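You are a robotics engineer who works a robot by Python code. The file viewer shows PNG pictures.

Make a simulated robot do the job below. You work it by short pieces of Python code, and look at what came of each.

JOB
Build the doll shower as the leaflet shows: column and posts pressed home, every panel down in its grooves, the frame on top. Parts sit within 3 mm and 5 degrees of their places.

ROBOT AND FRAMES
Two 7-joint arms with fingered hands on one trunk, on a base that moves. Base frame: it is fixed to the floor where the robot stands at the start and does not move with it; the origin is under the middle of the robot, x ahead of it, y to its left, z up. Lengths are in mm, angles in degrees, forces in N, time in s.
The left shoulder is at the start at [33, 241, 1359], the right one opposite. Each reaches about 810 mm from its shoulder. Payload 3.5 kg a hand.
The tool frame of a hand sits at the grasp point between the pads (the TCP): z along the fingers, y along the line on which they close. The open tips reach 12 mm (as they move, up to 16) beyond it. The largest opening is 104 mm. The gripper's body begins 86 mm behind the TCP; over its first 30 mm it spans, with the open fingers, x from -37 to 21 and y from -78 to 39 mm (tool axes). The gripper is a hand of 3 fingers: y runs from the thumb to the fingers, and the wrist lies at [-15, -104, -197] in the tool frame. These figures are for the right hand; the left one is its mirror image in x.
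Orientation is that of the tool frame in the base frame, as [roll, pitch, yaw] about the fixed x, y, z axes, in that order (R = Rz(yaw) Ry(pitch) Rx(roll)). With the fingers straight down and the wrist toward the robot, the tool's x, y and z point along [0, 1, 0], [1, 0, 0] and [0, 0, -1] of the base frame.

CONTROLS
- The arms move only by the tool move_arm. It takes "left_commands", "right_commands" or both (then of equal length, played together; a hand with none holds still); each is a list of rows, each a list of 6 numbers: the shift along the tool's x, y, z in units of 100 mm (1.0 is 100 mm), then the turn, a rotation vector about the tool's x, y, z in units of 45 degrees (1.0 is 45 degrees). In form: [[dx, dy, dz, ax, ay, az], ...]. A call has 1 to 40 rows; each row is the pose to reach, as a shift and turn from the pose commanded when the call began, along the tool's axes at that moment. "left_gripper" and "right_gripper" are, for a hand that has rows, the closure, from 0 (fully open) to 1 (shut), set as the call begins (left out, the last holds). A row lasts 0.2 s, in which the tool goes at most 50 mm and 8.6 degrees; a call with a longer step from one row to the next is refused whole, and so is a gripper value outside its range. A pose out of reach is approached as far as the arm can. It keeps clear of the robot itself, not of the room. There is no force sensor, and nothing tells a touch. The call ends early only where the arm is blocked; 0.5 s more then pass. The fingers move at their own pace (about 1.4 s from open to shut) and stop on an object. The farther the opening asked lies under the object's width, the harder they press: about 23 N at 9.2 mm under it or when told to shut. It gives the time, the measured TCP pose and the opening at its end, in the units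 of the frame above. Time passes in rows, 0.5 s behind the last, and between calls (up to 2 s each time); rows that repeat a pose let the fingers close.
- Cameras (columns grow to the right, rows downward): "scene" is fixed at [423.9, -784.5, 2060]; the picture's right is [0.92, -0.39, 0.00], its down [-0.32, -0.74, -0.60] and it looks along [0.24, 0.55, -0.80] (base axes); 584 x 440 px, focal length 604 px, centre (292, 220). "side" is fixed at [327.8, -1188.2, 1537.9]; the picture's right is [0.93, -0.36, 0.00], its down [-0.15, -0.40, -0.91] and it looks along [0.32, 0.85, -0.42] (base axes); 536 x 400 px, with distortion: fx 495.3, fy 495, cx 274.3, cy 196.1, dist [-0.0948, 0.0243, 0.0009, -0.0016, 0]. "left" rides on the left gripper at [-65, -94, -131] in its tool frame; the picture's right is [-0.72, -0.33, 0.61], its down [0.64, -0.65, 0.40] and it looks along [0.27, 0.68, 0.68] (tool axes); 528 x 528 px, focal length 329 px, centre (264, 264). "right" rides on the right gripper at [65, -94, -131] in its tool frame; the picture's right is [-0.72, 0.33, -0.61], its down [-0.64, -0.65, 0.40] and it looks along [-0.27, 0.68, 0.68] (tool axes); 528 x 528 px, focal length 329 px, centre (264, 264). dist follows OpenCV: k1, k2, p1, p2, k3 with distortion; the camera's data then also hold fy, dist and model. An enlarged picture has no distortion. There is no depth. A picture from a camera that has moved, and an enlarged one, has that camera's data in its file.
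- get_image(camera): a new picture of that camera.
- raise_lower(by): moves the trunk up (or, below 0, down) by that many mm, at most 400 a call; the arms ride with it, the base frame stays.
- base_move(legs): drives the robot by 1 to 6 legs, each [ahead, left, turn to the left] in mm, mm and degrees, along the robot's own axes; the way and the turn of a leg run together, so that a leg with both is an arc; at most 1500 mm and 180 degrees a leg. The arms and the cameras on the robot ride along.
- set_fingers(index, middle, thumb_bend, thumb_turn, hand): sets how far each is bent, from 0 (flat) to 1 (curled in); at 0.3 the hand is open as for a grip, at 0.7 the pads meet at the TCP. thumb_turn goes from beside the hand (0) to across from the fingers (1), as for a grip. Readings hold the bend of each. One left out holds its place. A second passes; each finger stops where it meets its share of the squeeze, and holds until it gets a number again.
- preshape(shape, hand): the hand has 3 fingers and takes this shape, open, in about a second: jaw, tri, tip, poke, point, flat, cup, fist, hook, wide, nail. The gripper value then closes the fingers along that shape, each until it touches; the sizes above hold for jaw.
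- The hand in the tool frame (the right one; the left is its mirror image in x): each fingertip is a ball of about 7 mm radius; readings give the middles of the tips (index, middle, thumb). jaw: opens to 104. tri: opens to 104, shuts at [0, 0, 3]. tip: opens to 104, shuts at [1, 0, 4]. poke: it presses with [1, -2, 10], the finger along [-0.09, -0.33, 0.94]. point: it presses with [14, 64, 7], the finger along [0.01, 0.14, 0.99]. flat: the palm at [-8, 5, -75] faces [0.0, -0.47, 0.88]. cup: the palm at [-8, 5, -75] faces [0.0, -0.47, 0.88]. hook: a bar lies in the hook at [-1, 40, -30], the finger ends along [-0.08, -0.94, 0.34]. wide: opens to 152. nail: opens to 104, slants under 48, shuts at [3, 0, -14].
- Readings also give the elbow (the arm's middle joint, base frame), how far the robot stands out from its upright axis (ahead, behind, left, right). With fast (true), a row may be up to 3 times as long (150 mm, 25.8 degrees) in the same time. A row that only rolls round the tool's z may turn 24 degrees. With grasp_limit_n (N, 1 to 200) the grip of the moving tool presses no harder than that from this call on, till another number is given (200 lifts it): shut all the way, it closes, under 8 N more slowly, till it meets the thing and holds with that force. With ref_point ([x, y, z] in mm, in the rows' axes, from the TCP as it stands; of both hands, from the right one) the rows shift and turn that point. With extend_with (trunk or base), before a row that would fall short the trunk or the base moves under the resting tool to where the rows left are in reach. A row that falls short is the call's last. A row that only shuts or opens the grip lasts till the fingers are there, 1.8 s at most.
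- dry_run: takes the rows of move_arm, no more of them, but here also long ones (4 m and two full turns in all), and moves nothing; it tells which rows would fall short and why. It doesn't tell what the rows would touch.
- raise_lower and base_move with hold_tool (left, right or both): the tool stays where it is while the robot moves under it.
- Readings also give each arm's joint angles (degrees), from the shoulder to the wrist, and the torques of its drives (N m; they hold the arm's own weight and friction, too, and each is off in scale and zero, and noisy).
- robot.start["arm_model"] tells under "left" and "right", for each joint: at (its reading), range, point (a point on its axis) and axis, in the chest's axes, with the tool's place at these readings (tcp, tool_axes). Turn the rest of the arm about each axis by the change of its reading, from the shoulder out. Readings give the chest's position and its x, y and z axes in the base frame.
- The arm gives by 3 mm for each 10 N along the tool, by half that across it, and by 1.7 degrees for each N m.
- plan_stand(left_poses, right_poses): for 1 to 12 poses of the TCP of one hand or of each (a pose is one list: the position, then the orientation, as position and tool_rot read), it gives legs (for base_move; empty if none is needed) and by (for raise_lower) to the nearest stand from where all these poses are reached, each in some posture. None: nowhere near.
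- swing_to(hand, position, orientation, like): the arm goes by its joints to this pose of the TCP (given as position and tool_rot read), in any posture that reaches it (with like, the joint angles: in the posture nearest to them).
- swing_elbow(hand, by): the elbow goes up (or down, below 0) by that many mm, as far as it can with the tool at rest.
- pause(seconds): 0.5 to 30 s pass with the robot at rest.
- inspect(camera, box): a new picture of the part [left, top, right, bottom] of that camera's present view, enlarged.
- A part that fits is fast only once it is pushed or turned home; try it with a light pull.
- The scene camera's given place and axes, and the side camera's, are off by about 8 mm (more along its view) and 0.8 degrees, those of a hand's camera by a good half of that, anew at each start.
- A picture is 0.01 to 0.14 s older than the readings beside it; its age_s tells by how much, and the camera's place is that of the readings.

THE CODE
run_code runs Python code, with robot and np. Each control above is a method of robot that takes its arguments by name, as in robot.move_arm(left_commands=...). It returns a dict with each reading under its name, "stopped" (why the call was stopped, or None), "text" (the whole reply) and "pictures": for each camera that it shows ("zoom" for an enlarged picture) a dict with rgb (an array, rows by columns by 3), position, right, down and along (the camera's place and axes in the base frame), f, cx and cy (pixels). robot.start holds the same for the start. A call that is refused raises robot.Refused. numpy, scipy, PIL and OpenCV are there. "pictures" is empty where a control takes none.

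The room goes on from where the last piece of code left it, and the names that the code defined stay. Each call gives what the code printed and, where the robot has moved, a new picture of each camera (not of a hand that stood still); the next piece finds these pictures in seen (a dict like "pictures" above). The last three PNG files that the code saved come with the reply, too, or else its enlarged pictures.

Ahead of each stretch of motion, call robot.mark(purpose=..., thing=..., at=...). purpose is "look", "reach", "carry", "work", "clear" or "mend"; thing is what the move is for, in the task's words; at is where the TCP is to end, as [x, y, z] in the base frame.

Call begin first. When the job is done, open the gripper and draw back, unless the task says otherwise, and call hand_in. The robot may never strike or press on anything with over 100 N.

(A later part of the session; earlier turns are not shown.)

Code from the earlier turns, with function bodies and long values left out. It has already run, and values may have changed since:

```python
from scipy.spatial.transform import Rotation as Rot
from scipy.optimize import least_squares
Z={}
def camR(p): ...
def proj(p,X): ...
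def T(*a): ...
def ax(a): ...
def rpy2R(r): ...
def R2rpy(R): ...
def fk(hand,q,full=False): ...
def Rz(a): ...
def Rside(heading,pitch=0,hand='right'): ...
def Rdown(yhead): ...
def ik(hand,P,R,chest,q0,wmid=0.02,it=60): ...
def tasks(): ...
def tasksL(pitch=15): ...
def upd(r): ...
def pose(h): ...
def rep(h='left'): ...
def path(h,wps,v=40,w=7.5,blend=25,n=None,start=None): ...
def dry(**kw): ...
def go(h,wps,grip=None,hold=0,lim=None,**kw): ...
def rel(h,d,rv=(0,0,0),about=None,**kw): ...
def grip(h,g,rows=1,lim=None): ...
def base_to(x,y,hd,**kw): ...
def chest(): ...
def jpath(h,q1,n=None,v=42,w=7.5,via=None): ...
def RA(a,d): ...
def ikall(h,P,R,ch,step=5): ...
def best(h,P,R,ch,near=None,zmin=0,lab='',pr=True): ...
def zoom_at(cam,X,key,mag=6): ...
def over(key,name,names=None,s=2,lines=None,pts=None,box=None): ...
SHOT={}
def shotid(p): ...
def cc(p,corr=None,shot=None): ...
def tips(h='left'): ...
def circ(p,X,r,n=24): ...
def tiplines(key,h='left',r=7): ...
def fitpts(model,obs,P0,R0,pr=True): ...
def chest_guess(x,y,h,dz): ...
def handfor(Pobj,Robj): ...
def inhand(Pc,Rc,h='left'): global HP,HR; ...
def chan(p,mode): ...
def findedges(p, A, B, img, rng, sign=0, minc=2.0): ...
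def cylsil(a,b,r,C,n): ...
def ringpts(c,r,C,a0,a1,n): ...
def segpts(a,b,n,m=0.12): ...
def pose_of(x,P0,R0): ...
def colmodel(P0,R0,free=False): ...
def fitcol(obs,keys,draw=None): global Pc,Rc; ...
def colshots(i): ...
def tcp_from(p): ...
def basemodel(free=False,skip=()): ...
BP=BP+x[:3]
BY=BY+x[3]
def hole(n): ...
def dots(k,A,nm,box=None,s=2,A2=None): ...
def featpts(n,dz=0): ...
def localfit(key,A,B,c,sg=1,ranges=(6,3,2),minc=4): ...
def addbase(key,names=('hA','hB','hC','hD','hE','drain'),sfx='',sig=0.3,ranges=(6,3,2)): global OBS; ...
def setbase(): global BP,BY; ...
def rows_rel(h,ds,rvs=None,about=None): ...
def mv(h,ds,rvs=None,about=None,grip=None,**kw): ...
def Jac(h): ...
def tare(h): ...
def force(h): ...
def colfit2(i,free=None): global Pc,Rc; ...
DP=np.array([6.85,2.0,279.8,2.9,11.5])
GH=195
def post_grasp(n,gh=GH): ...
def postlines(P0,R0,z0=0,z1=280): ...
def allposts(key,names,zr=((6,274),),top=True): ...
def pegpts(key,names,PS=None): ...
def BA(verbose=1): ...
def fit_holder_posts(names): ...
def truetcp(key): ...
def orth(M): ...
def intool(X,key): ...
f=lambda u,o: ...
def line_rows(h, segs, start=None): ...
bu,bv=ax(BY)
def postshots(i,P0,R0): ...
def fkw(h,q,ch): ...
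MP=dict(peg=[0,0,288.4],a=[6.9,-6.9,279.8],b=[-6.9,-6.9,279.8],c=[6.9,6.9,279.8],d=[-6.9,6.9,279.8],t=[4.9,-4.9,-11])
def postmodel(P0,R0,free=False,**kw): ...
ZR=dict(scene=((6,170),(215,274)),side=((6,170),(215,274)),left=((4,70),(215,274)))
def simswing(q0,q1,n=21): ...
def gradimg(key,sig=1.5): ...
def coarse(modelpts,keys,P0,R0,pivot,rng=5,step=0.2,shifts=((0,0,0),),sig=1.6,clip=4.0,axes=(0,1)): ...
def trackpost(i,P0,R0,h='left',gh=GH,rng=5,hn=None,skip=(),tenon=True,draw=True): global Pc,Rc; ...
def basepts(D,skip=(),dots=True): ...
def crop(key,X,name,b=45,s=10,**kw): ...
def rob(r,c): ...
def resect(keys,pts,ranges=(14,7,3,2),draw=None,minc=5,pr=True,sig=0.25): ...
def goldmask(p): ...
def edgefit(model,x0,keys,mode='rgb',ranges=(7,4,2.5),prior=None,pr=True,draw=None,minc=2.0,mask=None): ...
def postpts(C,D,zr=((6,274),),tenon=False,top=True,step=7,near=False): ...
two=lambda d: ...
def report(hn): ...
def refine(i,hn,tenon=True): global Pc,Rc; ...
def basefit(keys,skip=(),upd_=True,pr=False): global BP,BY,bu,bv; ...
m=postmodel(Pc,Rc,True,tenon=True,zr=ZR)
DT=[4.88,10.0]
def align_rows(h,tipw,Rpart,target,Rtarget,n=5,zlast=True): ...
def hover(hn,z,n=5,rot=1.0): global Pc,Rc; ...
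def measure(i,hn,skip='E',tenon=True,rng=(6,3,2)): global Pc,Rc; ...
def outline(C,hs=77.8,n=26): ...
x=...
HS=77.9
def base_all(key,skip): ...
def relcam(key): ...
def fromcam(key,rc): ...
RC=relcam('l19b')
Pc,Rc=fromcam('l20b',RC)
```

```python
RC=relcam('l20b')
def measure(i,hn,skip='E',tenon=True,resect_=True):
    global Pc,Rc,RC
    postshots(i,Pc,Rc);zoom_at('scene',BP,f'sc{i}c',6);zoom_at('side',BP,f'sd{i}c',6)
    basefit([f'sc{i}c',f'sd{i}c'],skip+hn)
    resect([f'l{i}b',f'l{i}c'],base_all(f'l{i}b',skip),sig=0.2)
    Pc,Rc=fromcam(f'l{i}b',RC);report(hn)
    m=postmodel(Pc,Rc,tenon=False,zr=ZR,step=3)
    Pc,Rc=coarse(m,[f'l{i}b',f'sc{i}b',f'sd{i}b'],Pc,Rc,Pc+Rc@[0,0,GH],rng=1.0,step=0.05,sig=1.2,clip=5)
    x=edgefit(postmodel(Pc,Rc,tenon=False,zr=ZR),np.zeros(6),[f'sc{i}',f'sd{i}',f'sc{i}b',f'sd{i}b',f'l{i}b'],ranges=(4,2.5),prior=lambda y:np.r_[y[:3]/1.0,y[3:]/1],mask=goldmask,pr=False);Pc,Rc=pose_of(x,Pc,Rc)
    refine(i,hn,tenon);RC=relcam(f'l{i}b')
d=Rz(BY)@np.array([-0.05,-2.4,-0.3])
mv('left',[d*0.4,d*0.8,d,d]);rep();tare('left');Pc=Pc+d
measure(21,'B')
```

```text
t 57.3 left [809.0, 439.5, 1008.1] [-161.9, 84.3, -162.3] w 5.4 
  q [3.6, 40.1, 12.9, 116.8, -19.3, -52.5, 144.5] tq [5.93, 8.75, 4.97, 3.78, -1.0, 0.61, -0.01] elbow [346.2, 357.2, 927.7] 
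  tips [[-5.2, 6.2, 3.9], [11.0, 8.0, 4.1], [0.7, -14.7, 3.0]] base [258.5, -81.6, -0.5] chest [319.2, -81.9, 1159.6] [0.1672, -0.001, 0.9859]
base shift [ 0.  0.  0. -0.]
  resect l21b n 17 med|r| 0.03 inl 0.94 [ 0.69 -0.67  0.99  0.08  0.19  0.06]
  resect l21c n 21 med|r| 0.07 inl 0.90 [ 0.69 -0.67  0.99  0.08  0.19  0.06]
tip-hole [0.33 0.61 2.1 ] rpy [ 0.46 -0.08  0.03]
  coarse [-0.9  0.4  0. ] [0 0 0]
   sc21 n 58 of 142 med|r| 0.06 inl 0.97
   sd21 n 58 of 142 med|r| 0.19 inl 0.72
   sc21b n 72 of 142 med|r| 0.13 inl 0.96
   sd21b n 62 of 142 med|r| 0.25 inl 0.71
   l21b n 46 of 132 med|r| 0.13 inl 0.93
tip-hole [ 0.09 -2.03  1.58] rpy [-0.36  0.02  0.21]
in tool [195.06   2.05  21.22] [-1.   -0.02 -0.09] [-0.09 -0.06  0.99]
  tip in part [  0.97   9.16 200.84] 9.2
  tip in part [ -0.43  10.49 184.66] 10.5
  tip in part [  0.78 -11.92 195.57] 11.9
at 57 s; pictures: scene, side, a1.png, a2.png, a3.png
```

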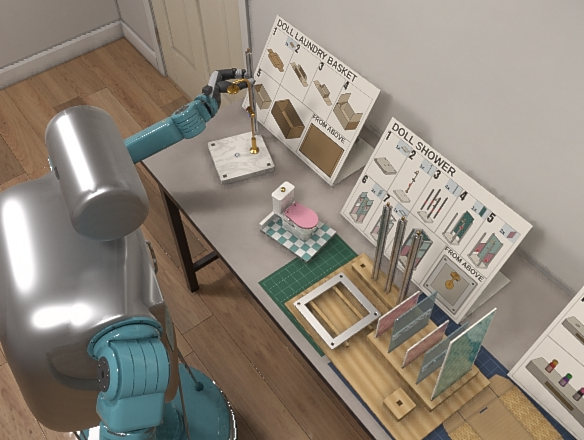

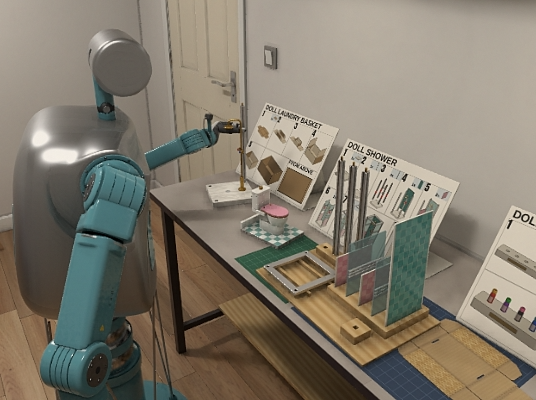

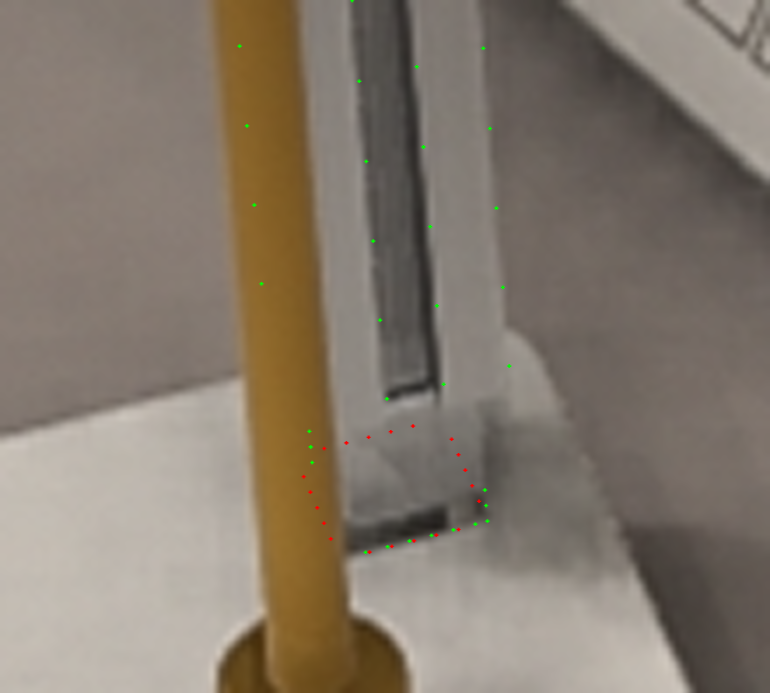

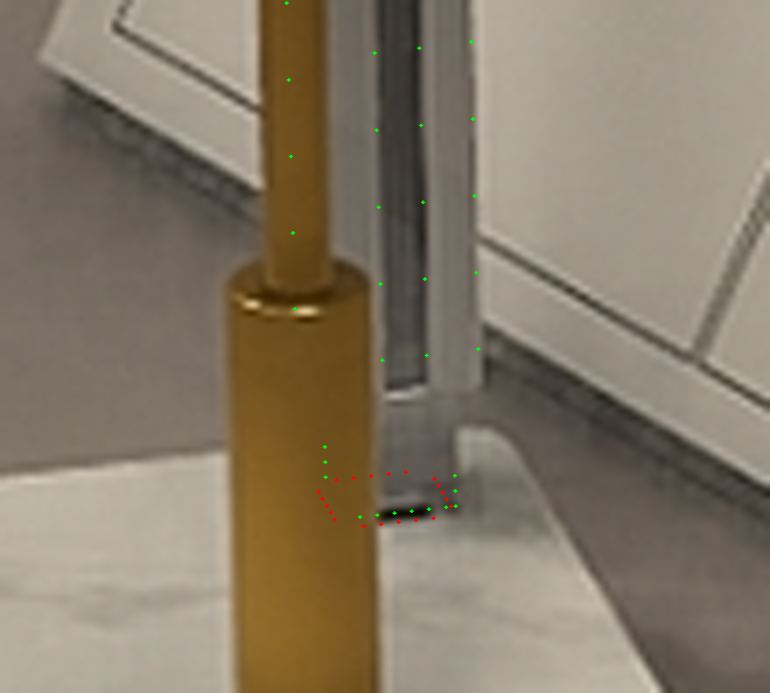

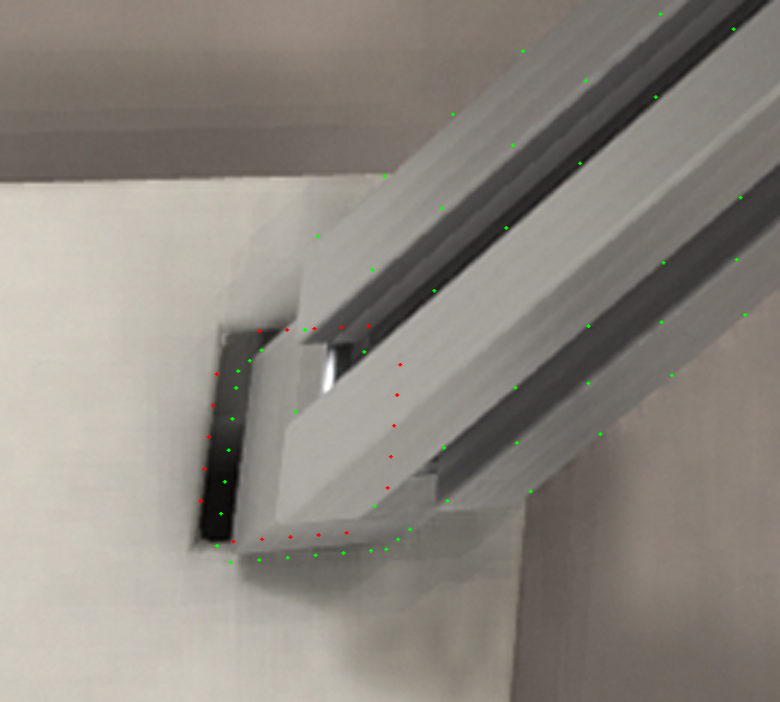

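```python
measure(22,'B');print(robot.get_image(camera='side')['text'])
```

```text
base shift [-0. -0.  0. -0.]
  resect l22b n 18 med|r| 0.05 inl 0.94 [ 0.67 -0.65  1.01  0.08  0.18  0.06]
  resect l22c n 22 med|r| 0.08 inl 0.91 [ 0.67 -0.65  1.01  0.08  0.18  0.06]
tip-hole [ 0.1  -2.01  1.55] rpy [-0.36  0.02  0.22]
  coarse [-0.25  0.3   0.  ] [0 0 0]
   sc22 n 60 of 142 med|r| 0.05 inl 0.98
   sd22 n 59 of 142 med|r| 0.10 inl 0.83
   sc22b n 71 of 142 med|r| 0.11 inl 0.96
   sd22b n 61 of 142 med|r| 0.24 inl 0.67
   l22b n 50 of 132 med|r| 0.18 inl 0.84
tip-hole [ 0.05 -2.28  1.58] rpy [-0.68  0.08 -0.03]
in tool [195.07   1.85  21.18] [-1.   -0.02 -0.09] [-0.09 -0.06  0.99]
  tip in part [  0.74   8.25 200.89] 8.3
  tip in part [ -0.64   9.66 184.71] 9.7
  tip in part [  0.64 -12.8  195.5 ] 12.8
taken
at 57 s; pictures: a1.png, a2.png, a3.png
```

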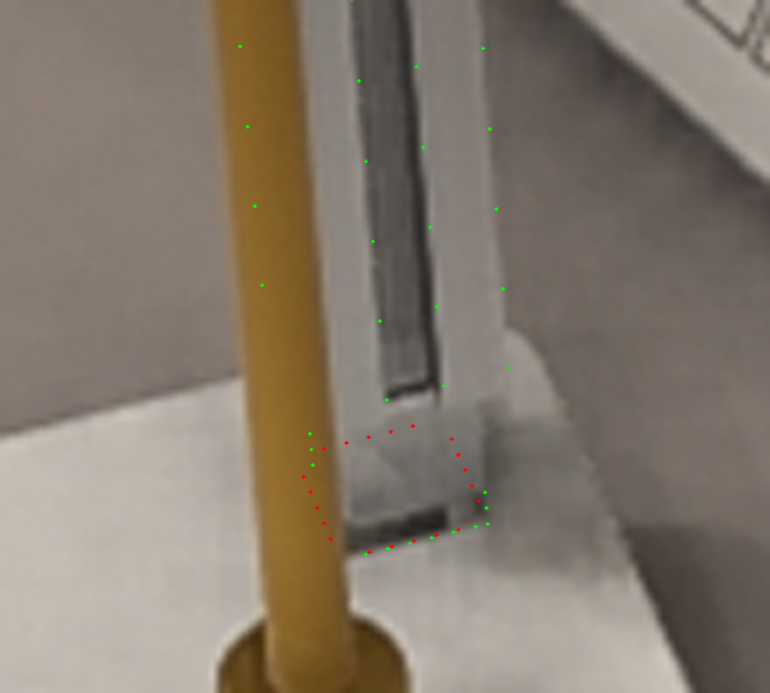

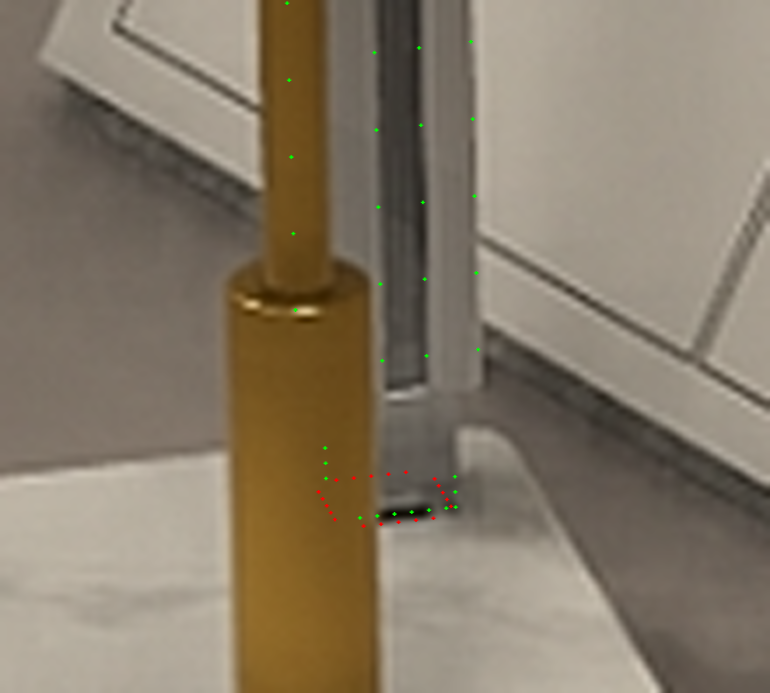

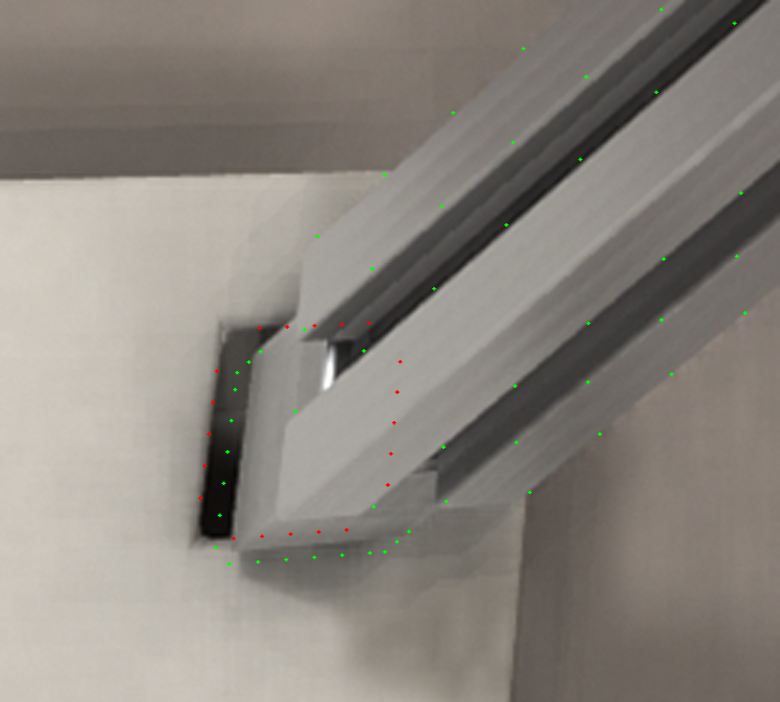

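```python
crop('sc22b',hole('B')+[0,0,8],'a1.png',b=35,s=12);crop('sd22b',hole('B')+[0,0,8],'a2.png',b=35,s=12);crop('l22b',hole('B')+[0,0,8],'a3.png',b=75,s=6);
```

```text
sc22b [261, 249] 12
sd22b [235, 226] 12
l22b [139, 338] 6
at 57 s; pictures: a1.png, a2.png, a3.png
```

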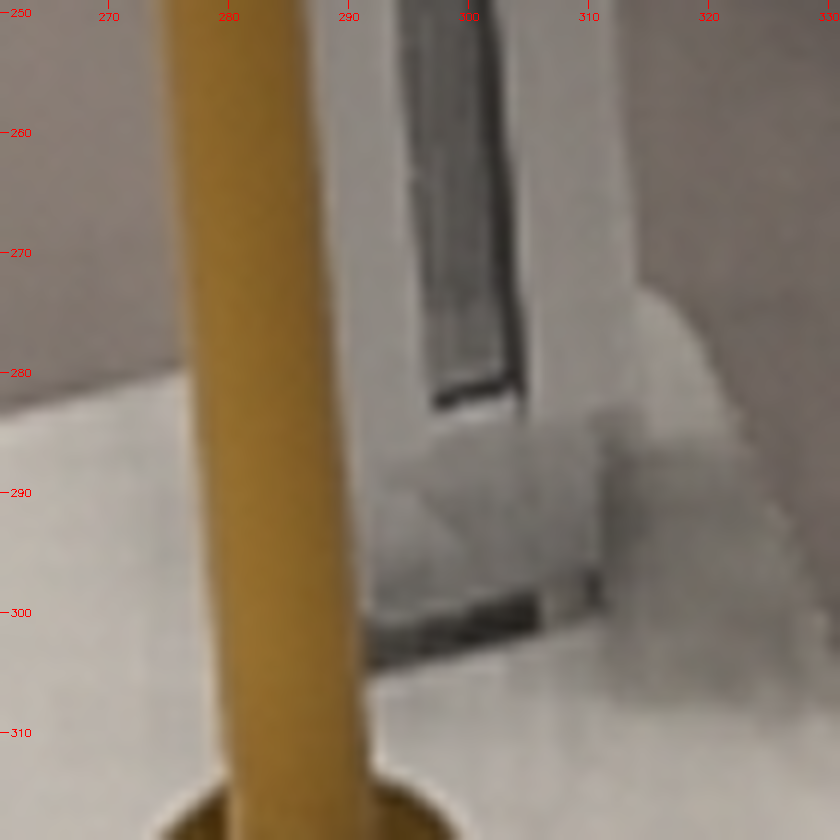

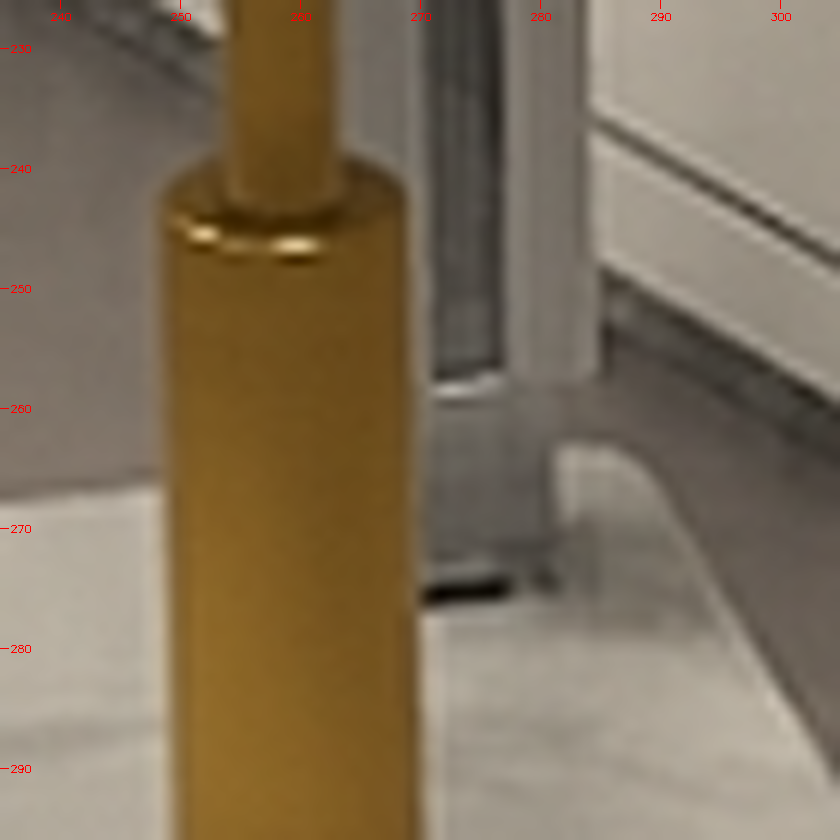

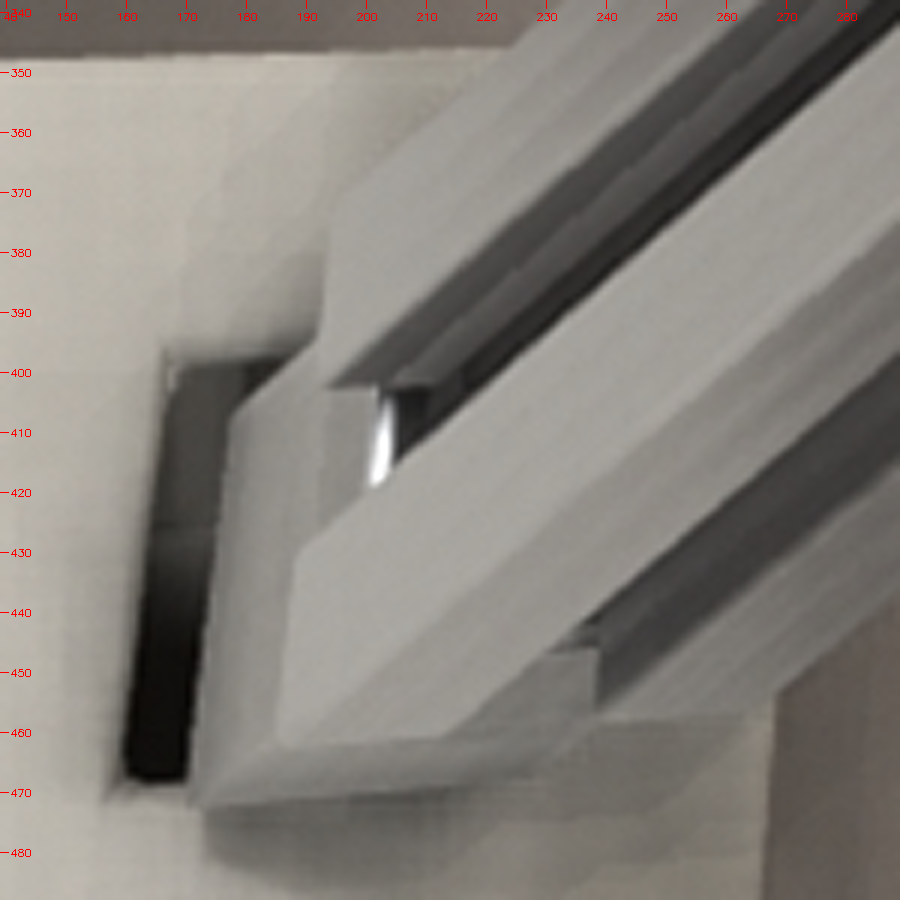

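```python
MP.update(t_pm=[4.88,-4.88,-10],t_mm=[-4.88,-4.88,-10],t_mp=[-4.88,4.88,-10],top=[0,0,200])
def fitpts2(model,obs,P0,R0,rp=0.5):
    P={k:cc(Z[k]) for k in obs}
    def res(x,sp=False):
        Pn,R=pose_of(x,P0,R0)
        r=np.concatenate([(proj(P[k],np.array([R@np.array(model[n])+Pn for n in d]))-np.array(list(d.values()))).ravel()*np.linalg.norm(P0-P[k]['position'])/P[k]['f'] for k,d in obs.items()])
        return r if sp else np.r_[rob(r/0.2,1.5),x[3:]/rp]
    s=least_squares(res,np.zeros(6));print('res mm',res(s.x,True).round(2))
    return pose_of(s.x,P0,R0)
Pc,Rc=fitpts2(MP,dict(sc22b=dict(t_pm=(311.3,296.5),s_pm=(315,282.5),g_pm=(304.9,283.8)),sd22b=dict(s_pm=(285.3,257.7),t_pm=(281.3,272.3)),l22b=dict(t_mm=(170,473),t_mp=(177.7,407.7),g_mp=(193.3,402.3),g_pm=(238.5,456.8),s_mm=(184.8,462.2),g_mm=(188.7,429.3),g_m2=(212.3,461),s_mp=(194.5,372.2))),Pc,Rc)
report('B')
_pp=postpts
def postpts(C,D,zr=((6,274),),tenon=False,top=True,step=7,foot=True):
    A,B=_pp(C,D,zr,tenon and np.linalg.norm(C)<600,top,step)
    if foot and np.linalg.norm(C)<600:
        L=[(A,B)]
        for f in (np.array([1,0]),np.array([-1,0]),np.array([0,1]),np.array([0,-1])):
            if f@C[:2]>7+0.35*np.linalg.norm(C[:2]):
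                t=np.array([-f[1],f[0]]);s=-np.sign(t@C[:2])
                L.append(segpts([*(f*6.7+s*t*D[1]),0],[*(f*5.4+s*t*D[1]),0],8,0))
        A,B=np.concatenate([l[0] for l in L]),np.concatenate([l[1] for l in L])
    return A,B
P0,R0=Pc,Rc
m=lambda x,k,p:(lambda A,B:(A@pose_of(x,P0,R0)[1].T+pose_of(x,P0,R0)[0],B@pose_of(x,P0,R0)[1].T+pose_of(x,P0,R0)[0],0))(*postpts(R0.T@(p['position']-P0),DP+[0,0,x[6],0,0],ZR[p['cam']],True))
x=edgefit(m,np.zeros(7),['sc22','sd22','sc22b','sd22b','l22b'],ranges=(5,3,2),prior=lambda y:np.r_[y[:3]/0.3,y[3:6]/1,y[6]/2],mask=goldmask);print(x)
Pc,Rc=pose_of(x,P0,R0);report('B');DP[2]+=x[6]
dots('sc22',m(x,0,cc(Z['sc22']))[0],'a1.png',box=[220,70,340,190],s=7);dots('sd22',m(x,0,cc(Z['sd22']))[0],'a2.png',box=[210,70,330,190],s=7);dots('l22b',m(x,0,cc(Z['l22b']))[0],'a3.png',box=[139,338,289,488],s=6);
```

```text
res mm [ 0.13  0.38  0.44  0.72  0.56  1.29 -0.21 -0.23 -0.09 -0.76  0.27 -0.33  0.17 -0.03 -0.58  0.05 -0.11  0.53 -0.1   0.2  -0.16 -0.08  0.53 -0.05 -0.04 -0.46]
tip-hole [ 0.15 -2.17  3.83] rpy [-1.1   0.52  0.21]
   sc22 n 57 of 130 med|r| 0.06 inl 0.98
   sd22 n 56 of 130 med|r| 0.10 inl 0.84
   sc22b n 62 of 130 med|r| 0.10 inl 0.98
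   sd22b n 55 of 130 med|r| 0.23 inl 0.71
   l22b n 73 of 148 med|r| 0.09 inl 0.97
[-0.18 -0.17  0.03  0.35 -0.46 -0.14  0.68]
tip-hole [ 0.05 -2.29  3.86] rpy [-0.72  0.09  0.08]
at 57 s; pictures: a1.png, a2.png, a3.png
```

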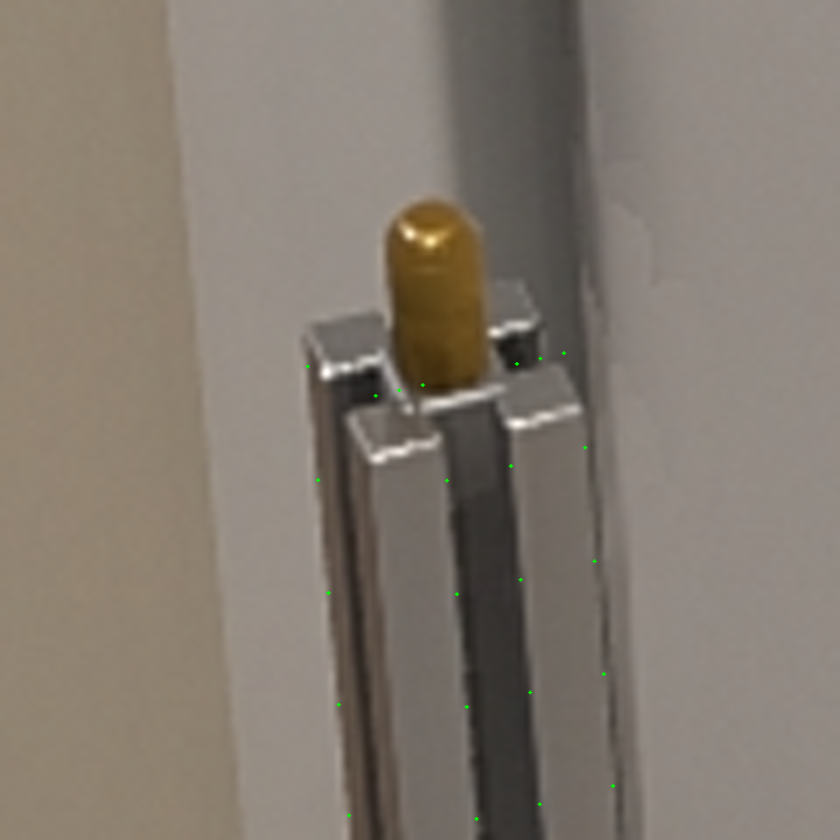

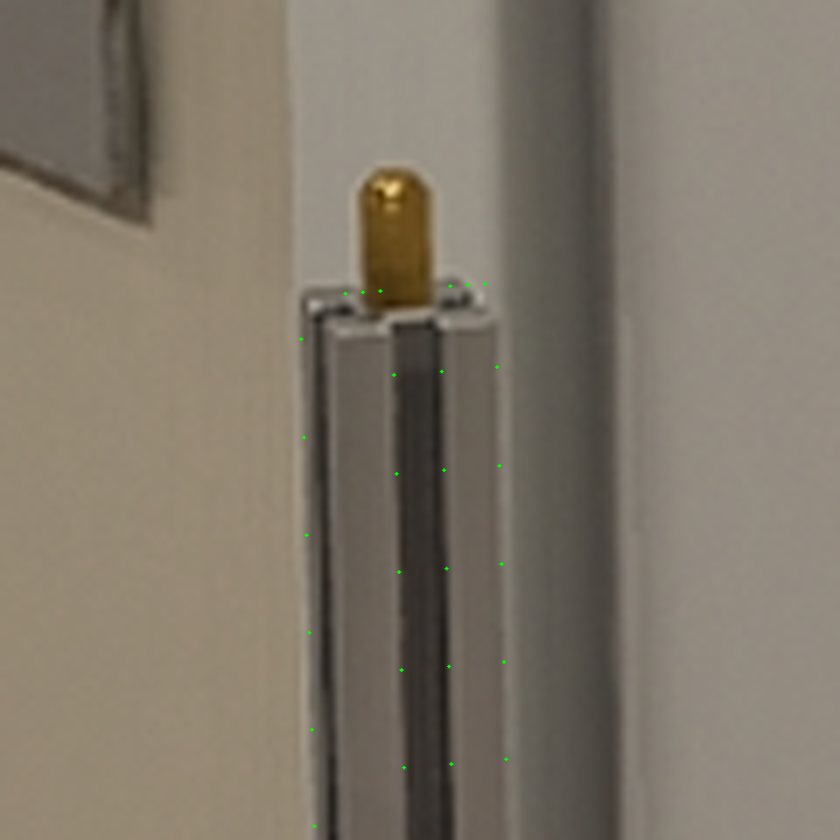

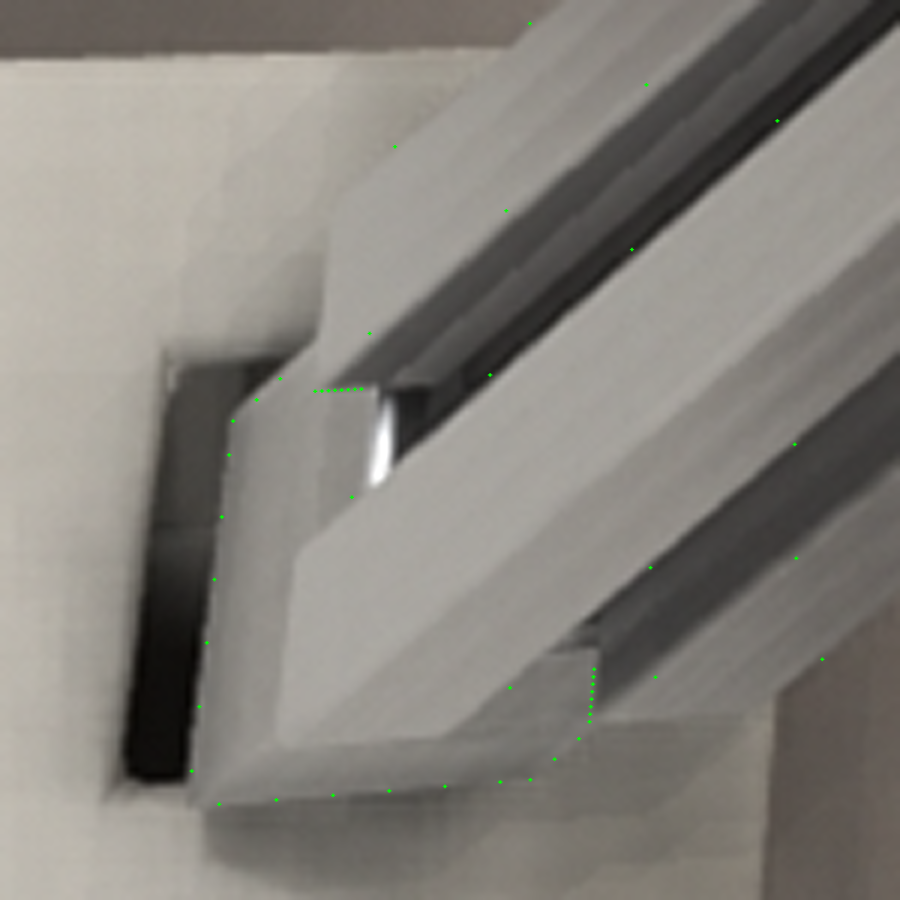

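```python
DP[2]=279.3
Pc=Pc+[0,0,-0.4];RC=relcam('l22b')
ZRL=dict(scene=((6,170),),side=((6,170),),left=((3,70),))
def refine(i,hn,tenon=True,draw=True):
    global Pc,Rc
    x=edgefit(postmodel(Pc,Rc,tenon=tenon,zr=ZR,top=False),np.zeros(6),[f'sc{i}',f'sd{i}',f'sc{i}b',f'sd{i}b',f'l{i}b'],ranges=(3,2),prior=lambda y:np.r_[y[:3]/0.6,y[3:]/1],mask=goldmask);Pc,Rc=pose_of(x,Pc,Rc)
    report(hn)
    if draw:
      for k,nm in((f'sc{i}b','a1.png'),(f'sd{i}b','a2.png'),(f'l{i}b','a3.png')):
        c=proj(cc(Z[k]),hole(hn)+[0,0,7])[0];b=35 if k[0]=='s' else 80
        A=postmodel(Pc,Rc,tenon=True,zr=ZR)(np.zeros(6),0,cc(Z[k]))[0]
        if k[0]=='s': A=np.r_[A,np.array([Pc+Rc@MP[n] for n in('s_pm','s_mm','t_pm','t_mm')])]
        dots(k,A,nm,A2=basemodel()(np.zeros(4),0,0)[0],box=[c[0]-b,c[1]-b,c[0]+b,c[1]+b*0.8],s=8 if k[0]=='s' else 5)
def measure(i,hn,skip='E',tenon=True,rng=1.2):
    global Pc,Rc,RC
    postshots(i,Pc,Rc);zoom_at('scene',BP,f'sc{i}c',6);zoom_at('side',BP,f'sd{i}c',6)
    basefit([f'sc{i}c',f'sd{i}c'],skip+hn)
    resect([f'l{i}b',f'l{i}c'],base_all(f'l{i}b',skip),sig=0.2)
    Pc,Rc=fromcam(f'l{i}b',RC);print('hand only: ',end='');report(hn)
    m=postmodel(Pc,Rc,tenon=False,zr=ZRL,step=2.5,top=False)
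    Pc,Rc=coarse(m,[f'l{i}b',f'sc{i}b',f'sd{i}b'],Pc,Rc,Pc+Rc@[0,0,GH],rng=rng,step=rng/24,sig=1.2,clip=5)
    x=edgefit(postmodel(Pc,Rc,tenon=False,zr=ZR,top=False),np.zeros(6),[f'sc{i}',f'sd{i}',f'sc{i}b',f'sd{i}b',f'l{i}b'],ranges=(4,2.5),prior=lambda y:np.r_[y[:3]/1.0,y[3:]/1],mask=goldmask,pr=False);Pc,Rc=pose_of(x,Pc,Rc)
    refine(i,hn,tenon);RC=relcam(f'l{i}b')
def ease(d,n): 
    s=np.linspace(0,1,n+1)[1:];s=s*s*(3-2*s);return [np.array(d)*a for a in s]
d=Rz(BY)@np.array([-0.15,2.0,-2.0])
mv('left',ease(d,5));rep();force('left');Pc=Pc+d
measure(23,'B')
```

```text
t 58.4 left [808.4, 440.3, 1007.4] [-161.6, 84.4, -161.9] w 5.4 
  q [3.3, 40.0, 13.2, 116.6, -19.4, -52.1, 144.6] tq [3.93, 7.76, 3.81, 3.32, -0.63, 0.26, -0.11] elbow [346.2, 358.9, 929.7] 
  tips [[-5.4, 5.5, 3.4], [11.0, 8.0, 4.1], [-1.1, -14.7, 2.9]] base [258.5, -81.6, -0.5] chest [318.9, -82.1, 1159.7] [0.167, -0.0011, 0.986]
  force on the world ~ [-3.5 -1.8 -2.9] res [-0.1  0.1  0.  -0.   0.   0.   0. ]
base shift [0. 0. 0. 0.]
  resect l23b n 10 med|r| 0.05 inl 0.90 [-0.02 -0.89  0.4   0.05  0.07  0.13]
  resect l23c n 13 med|r| 0.06 inl 0.85 [-0.02 -0.89  0.4   0.05  0.07  0.13]
hand only: tip-hole [-3.89 -1.22  3.03] rpy [-0.75  0.19  0.03]
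  coarse [-0.95  0.35  0.  ] [0 0 0]
   sc23 n 49 of 124 med|r| 0.29 inl 0.57
   sd23 n 35 of 124 med|r| 0.26 inl 0.54
   sc23b n 44 of 124 med|r| 0.33 inl 0.45
   sd23b n 42 of 124 med|r| 0.21 inl 0.57
   l23b n 49 of 136 med|r| 0.11 inl 0.88
tip-hole [-4.42 -4.1   2.48] rpy [-1.26 -0.2   3.85]
at 58 s; pictures: scene, side, a1.png, a2.png, a3.png
```

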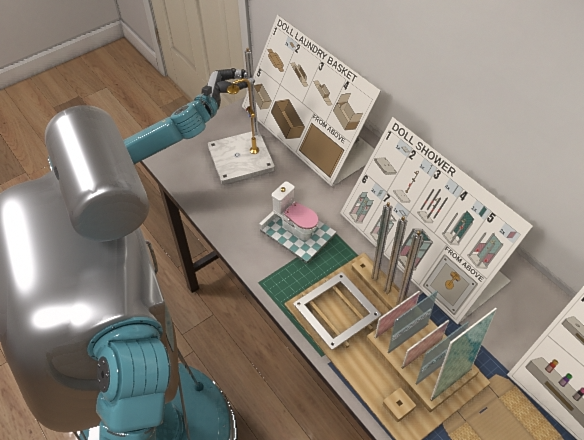

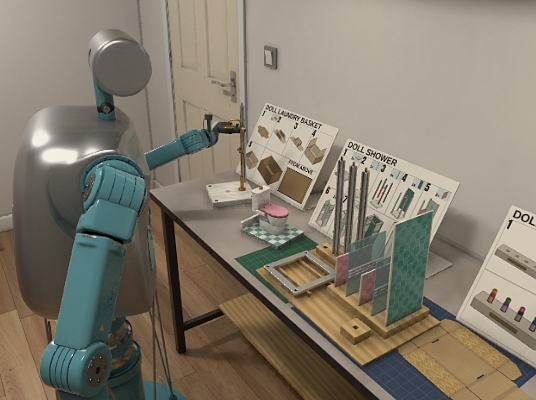

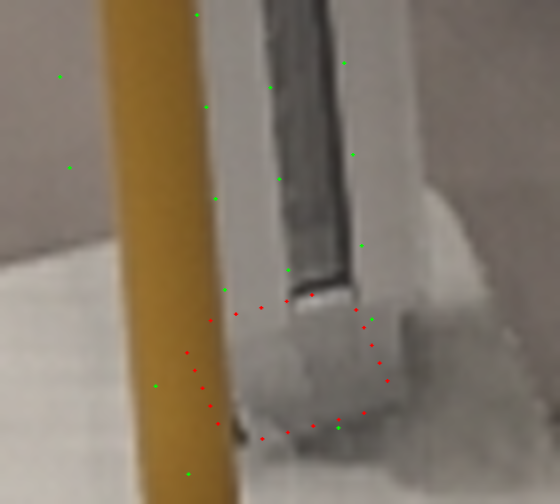

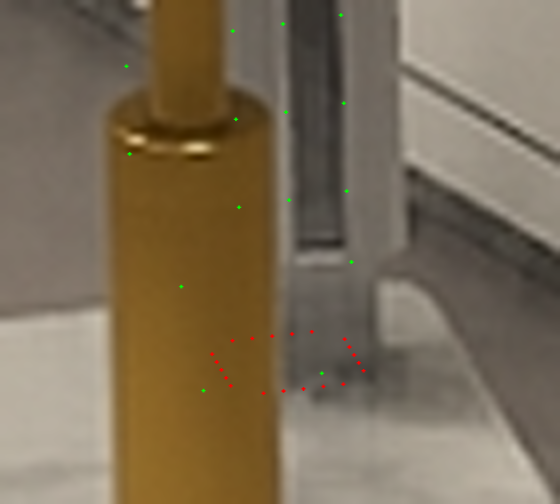

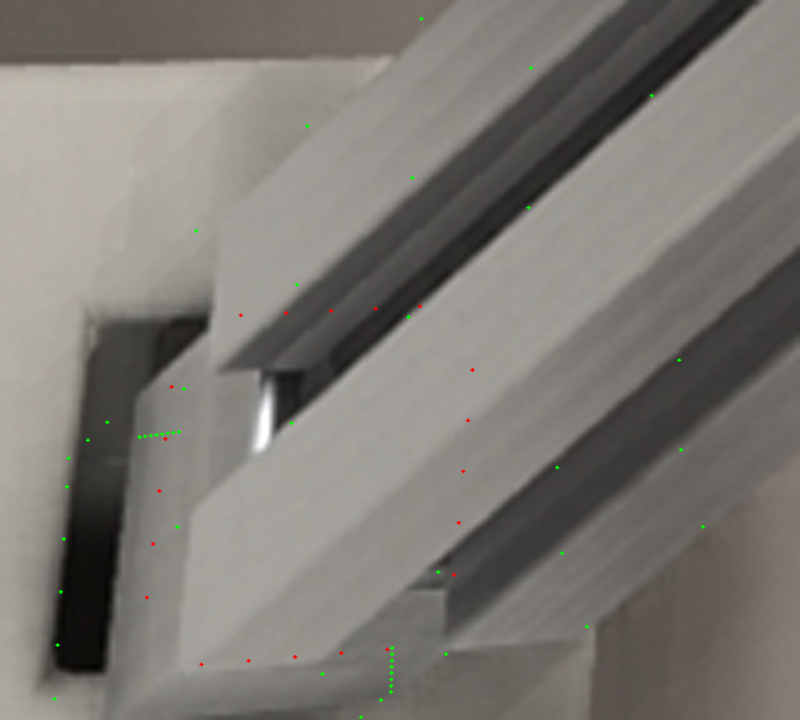

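```python
from PIL import Image
for c in ['scene','side','left']:
    r=robot.get_image(camera=c)
    p=list(r['pictures'].values())[0]
    im=Image.fromarray(p['rgb']);im=im.resize((im.width*2,im.height*2),Image.LANCZOS);im.save(f'/tmp/now_{c}.png')
```

```text
at 58 s; pictures: now_scene.png, now_side.png, now_left.png
```

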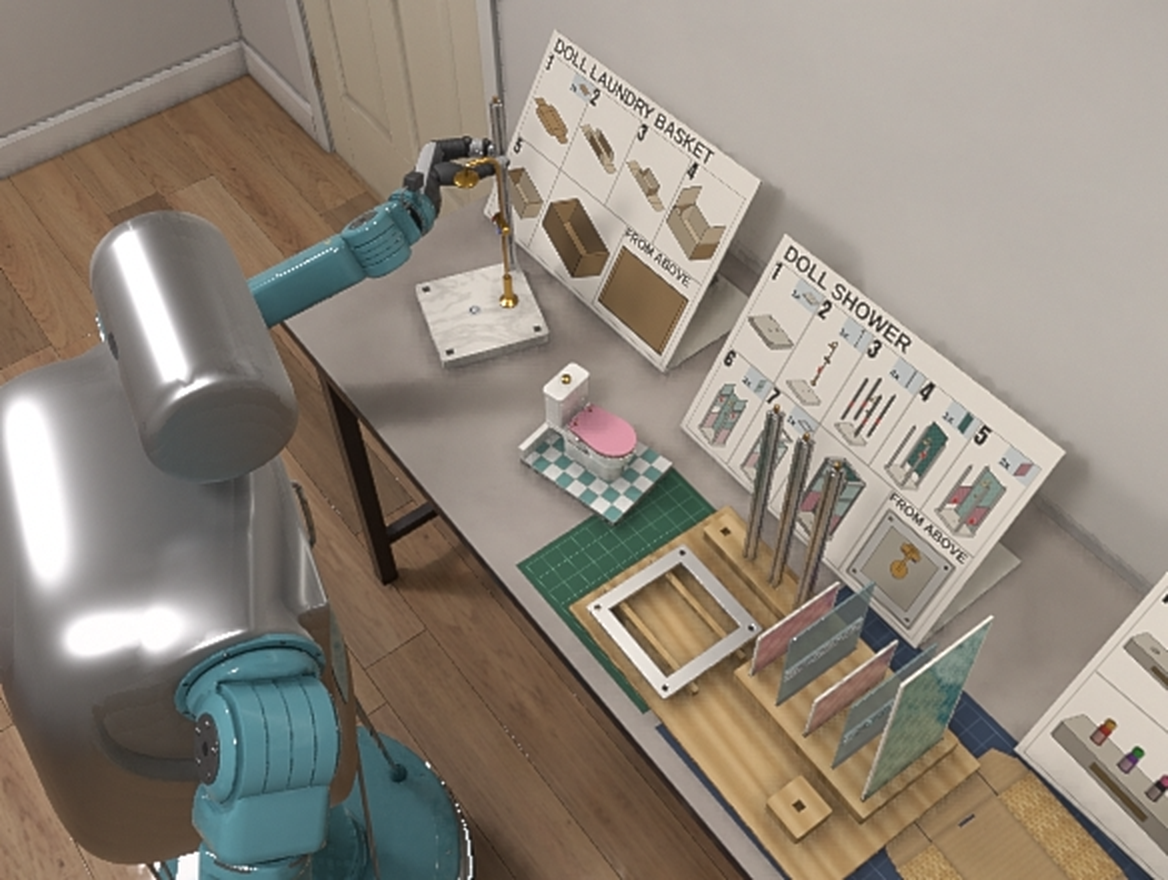

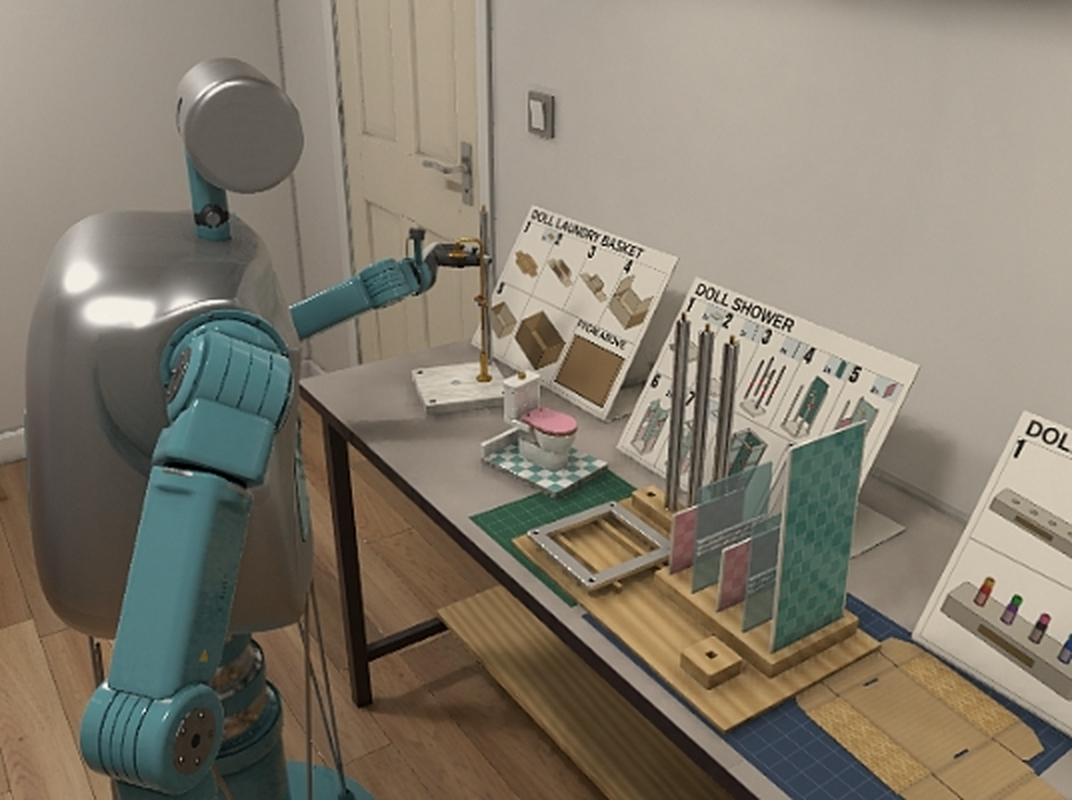

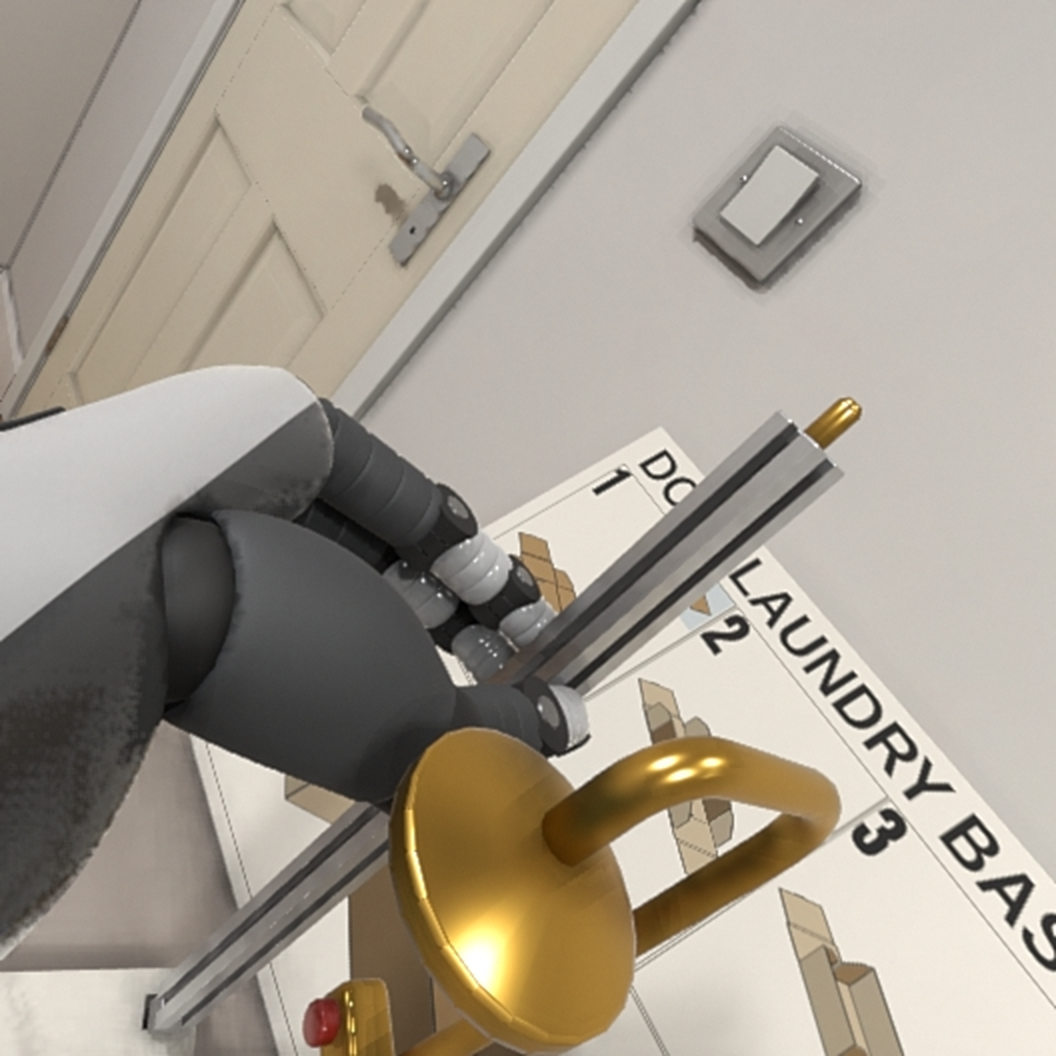

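```python
sid=shotid(Z['l23b']);print(SHOT.get(sid), SHOT.get(shotid(Z['l22b'])), SHOT.get(shotid(Z['l21b'])))
SHOT[sid]=SHOT[shotid(Z['l22b'])].copy()
print(BP,BY,hole('B'))
X=hole('B')+[0,0,5]
crop('l23b',X,'/tmp/a.png',b=50,s=10)
crop('sc23b',X,'/tmp/b.png',b=40,s=12)
crop('l22b',X,'/tmp/c.png',b=50,s=10)
```

```text
[-0.02 -0.89  0.4   0.05  0.07  0.13] [ 0.67 -0.65  1.01  0.08  0.18  0.06] [ 0.67 -0.65  1.01  0.08  0.18  0.06]
[743.43 377.96 800.35] -3.9419408987032956 [811.72 437.44 800.35]
l23b [145, 377] 10
sc23b [257, 248] 12
l22b [156, 370] 10
at 58 s; pictures: a.png, b.png, c.png
```

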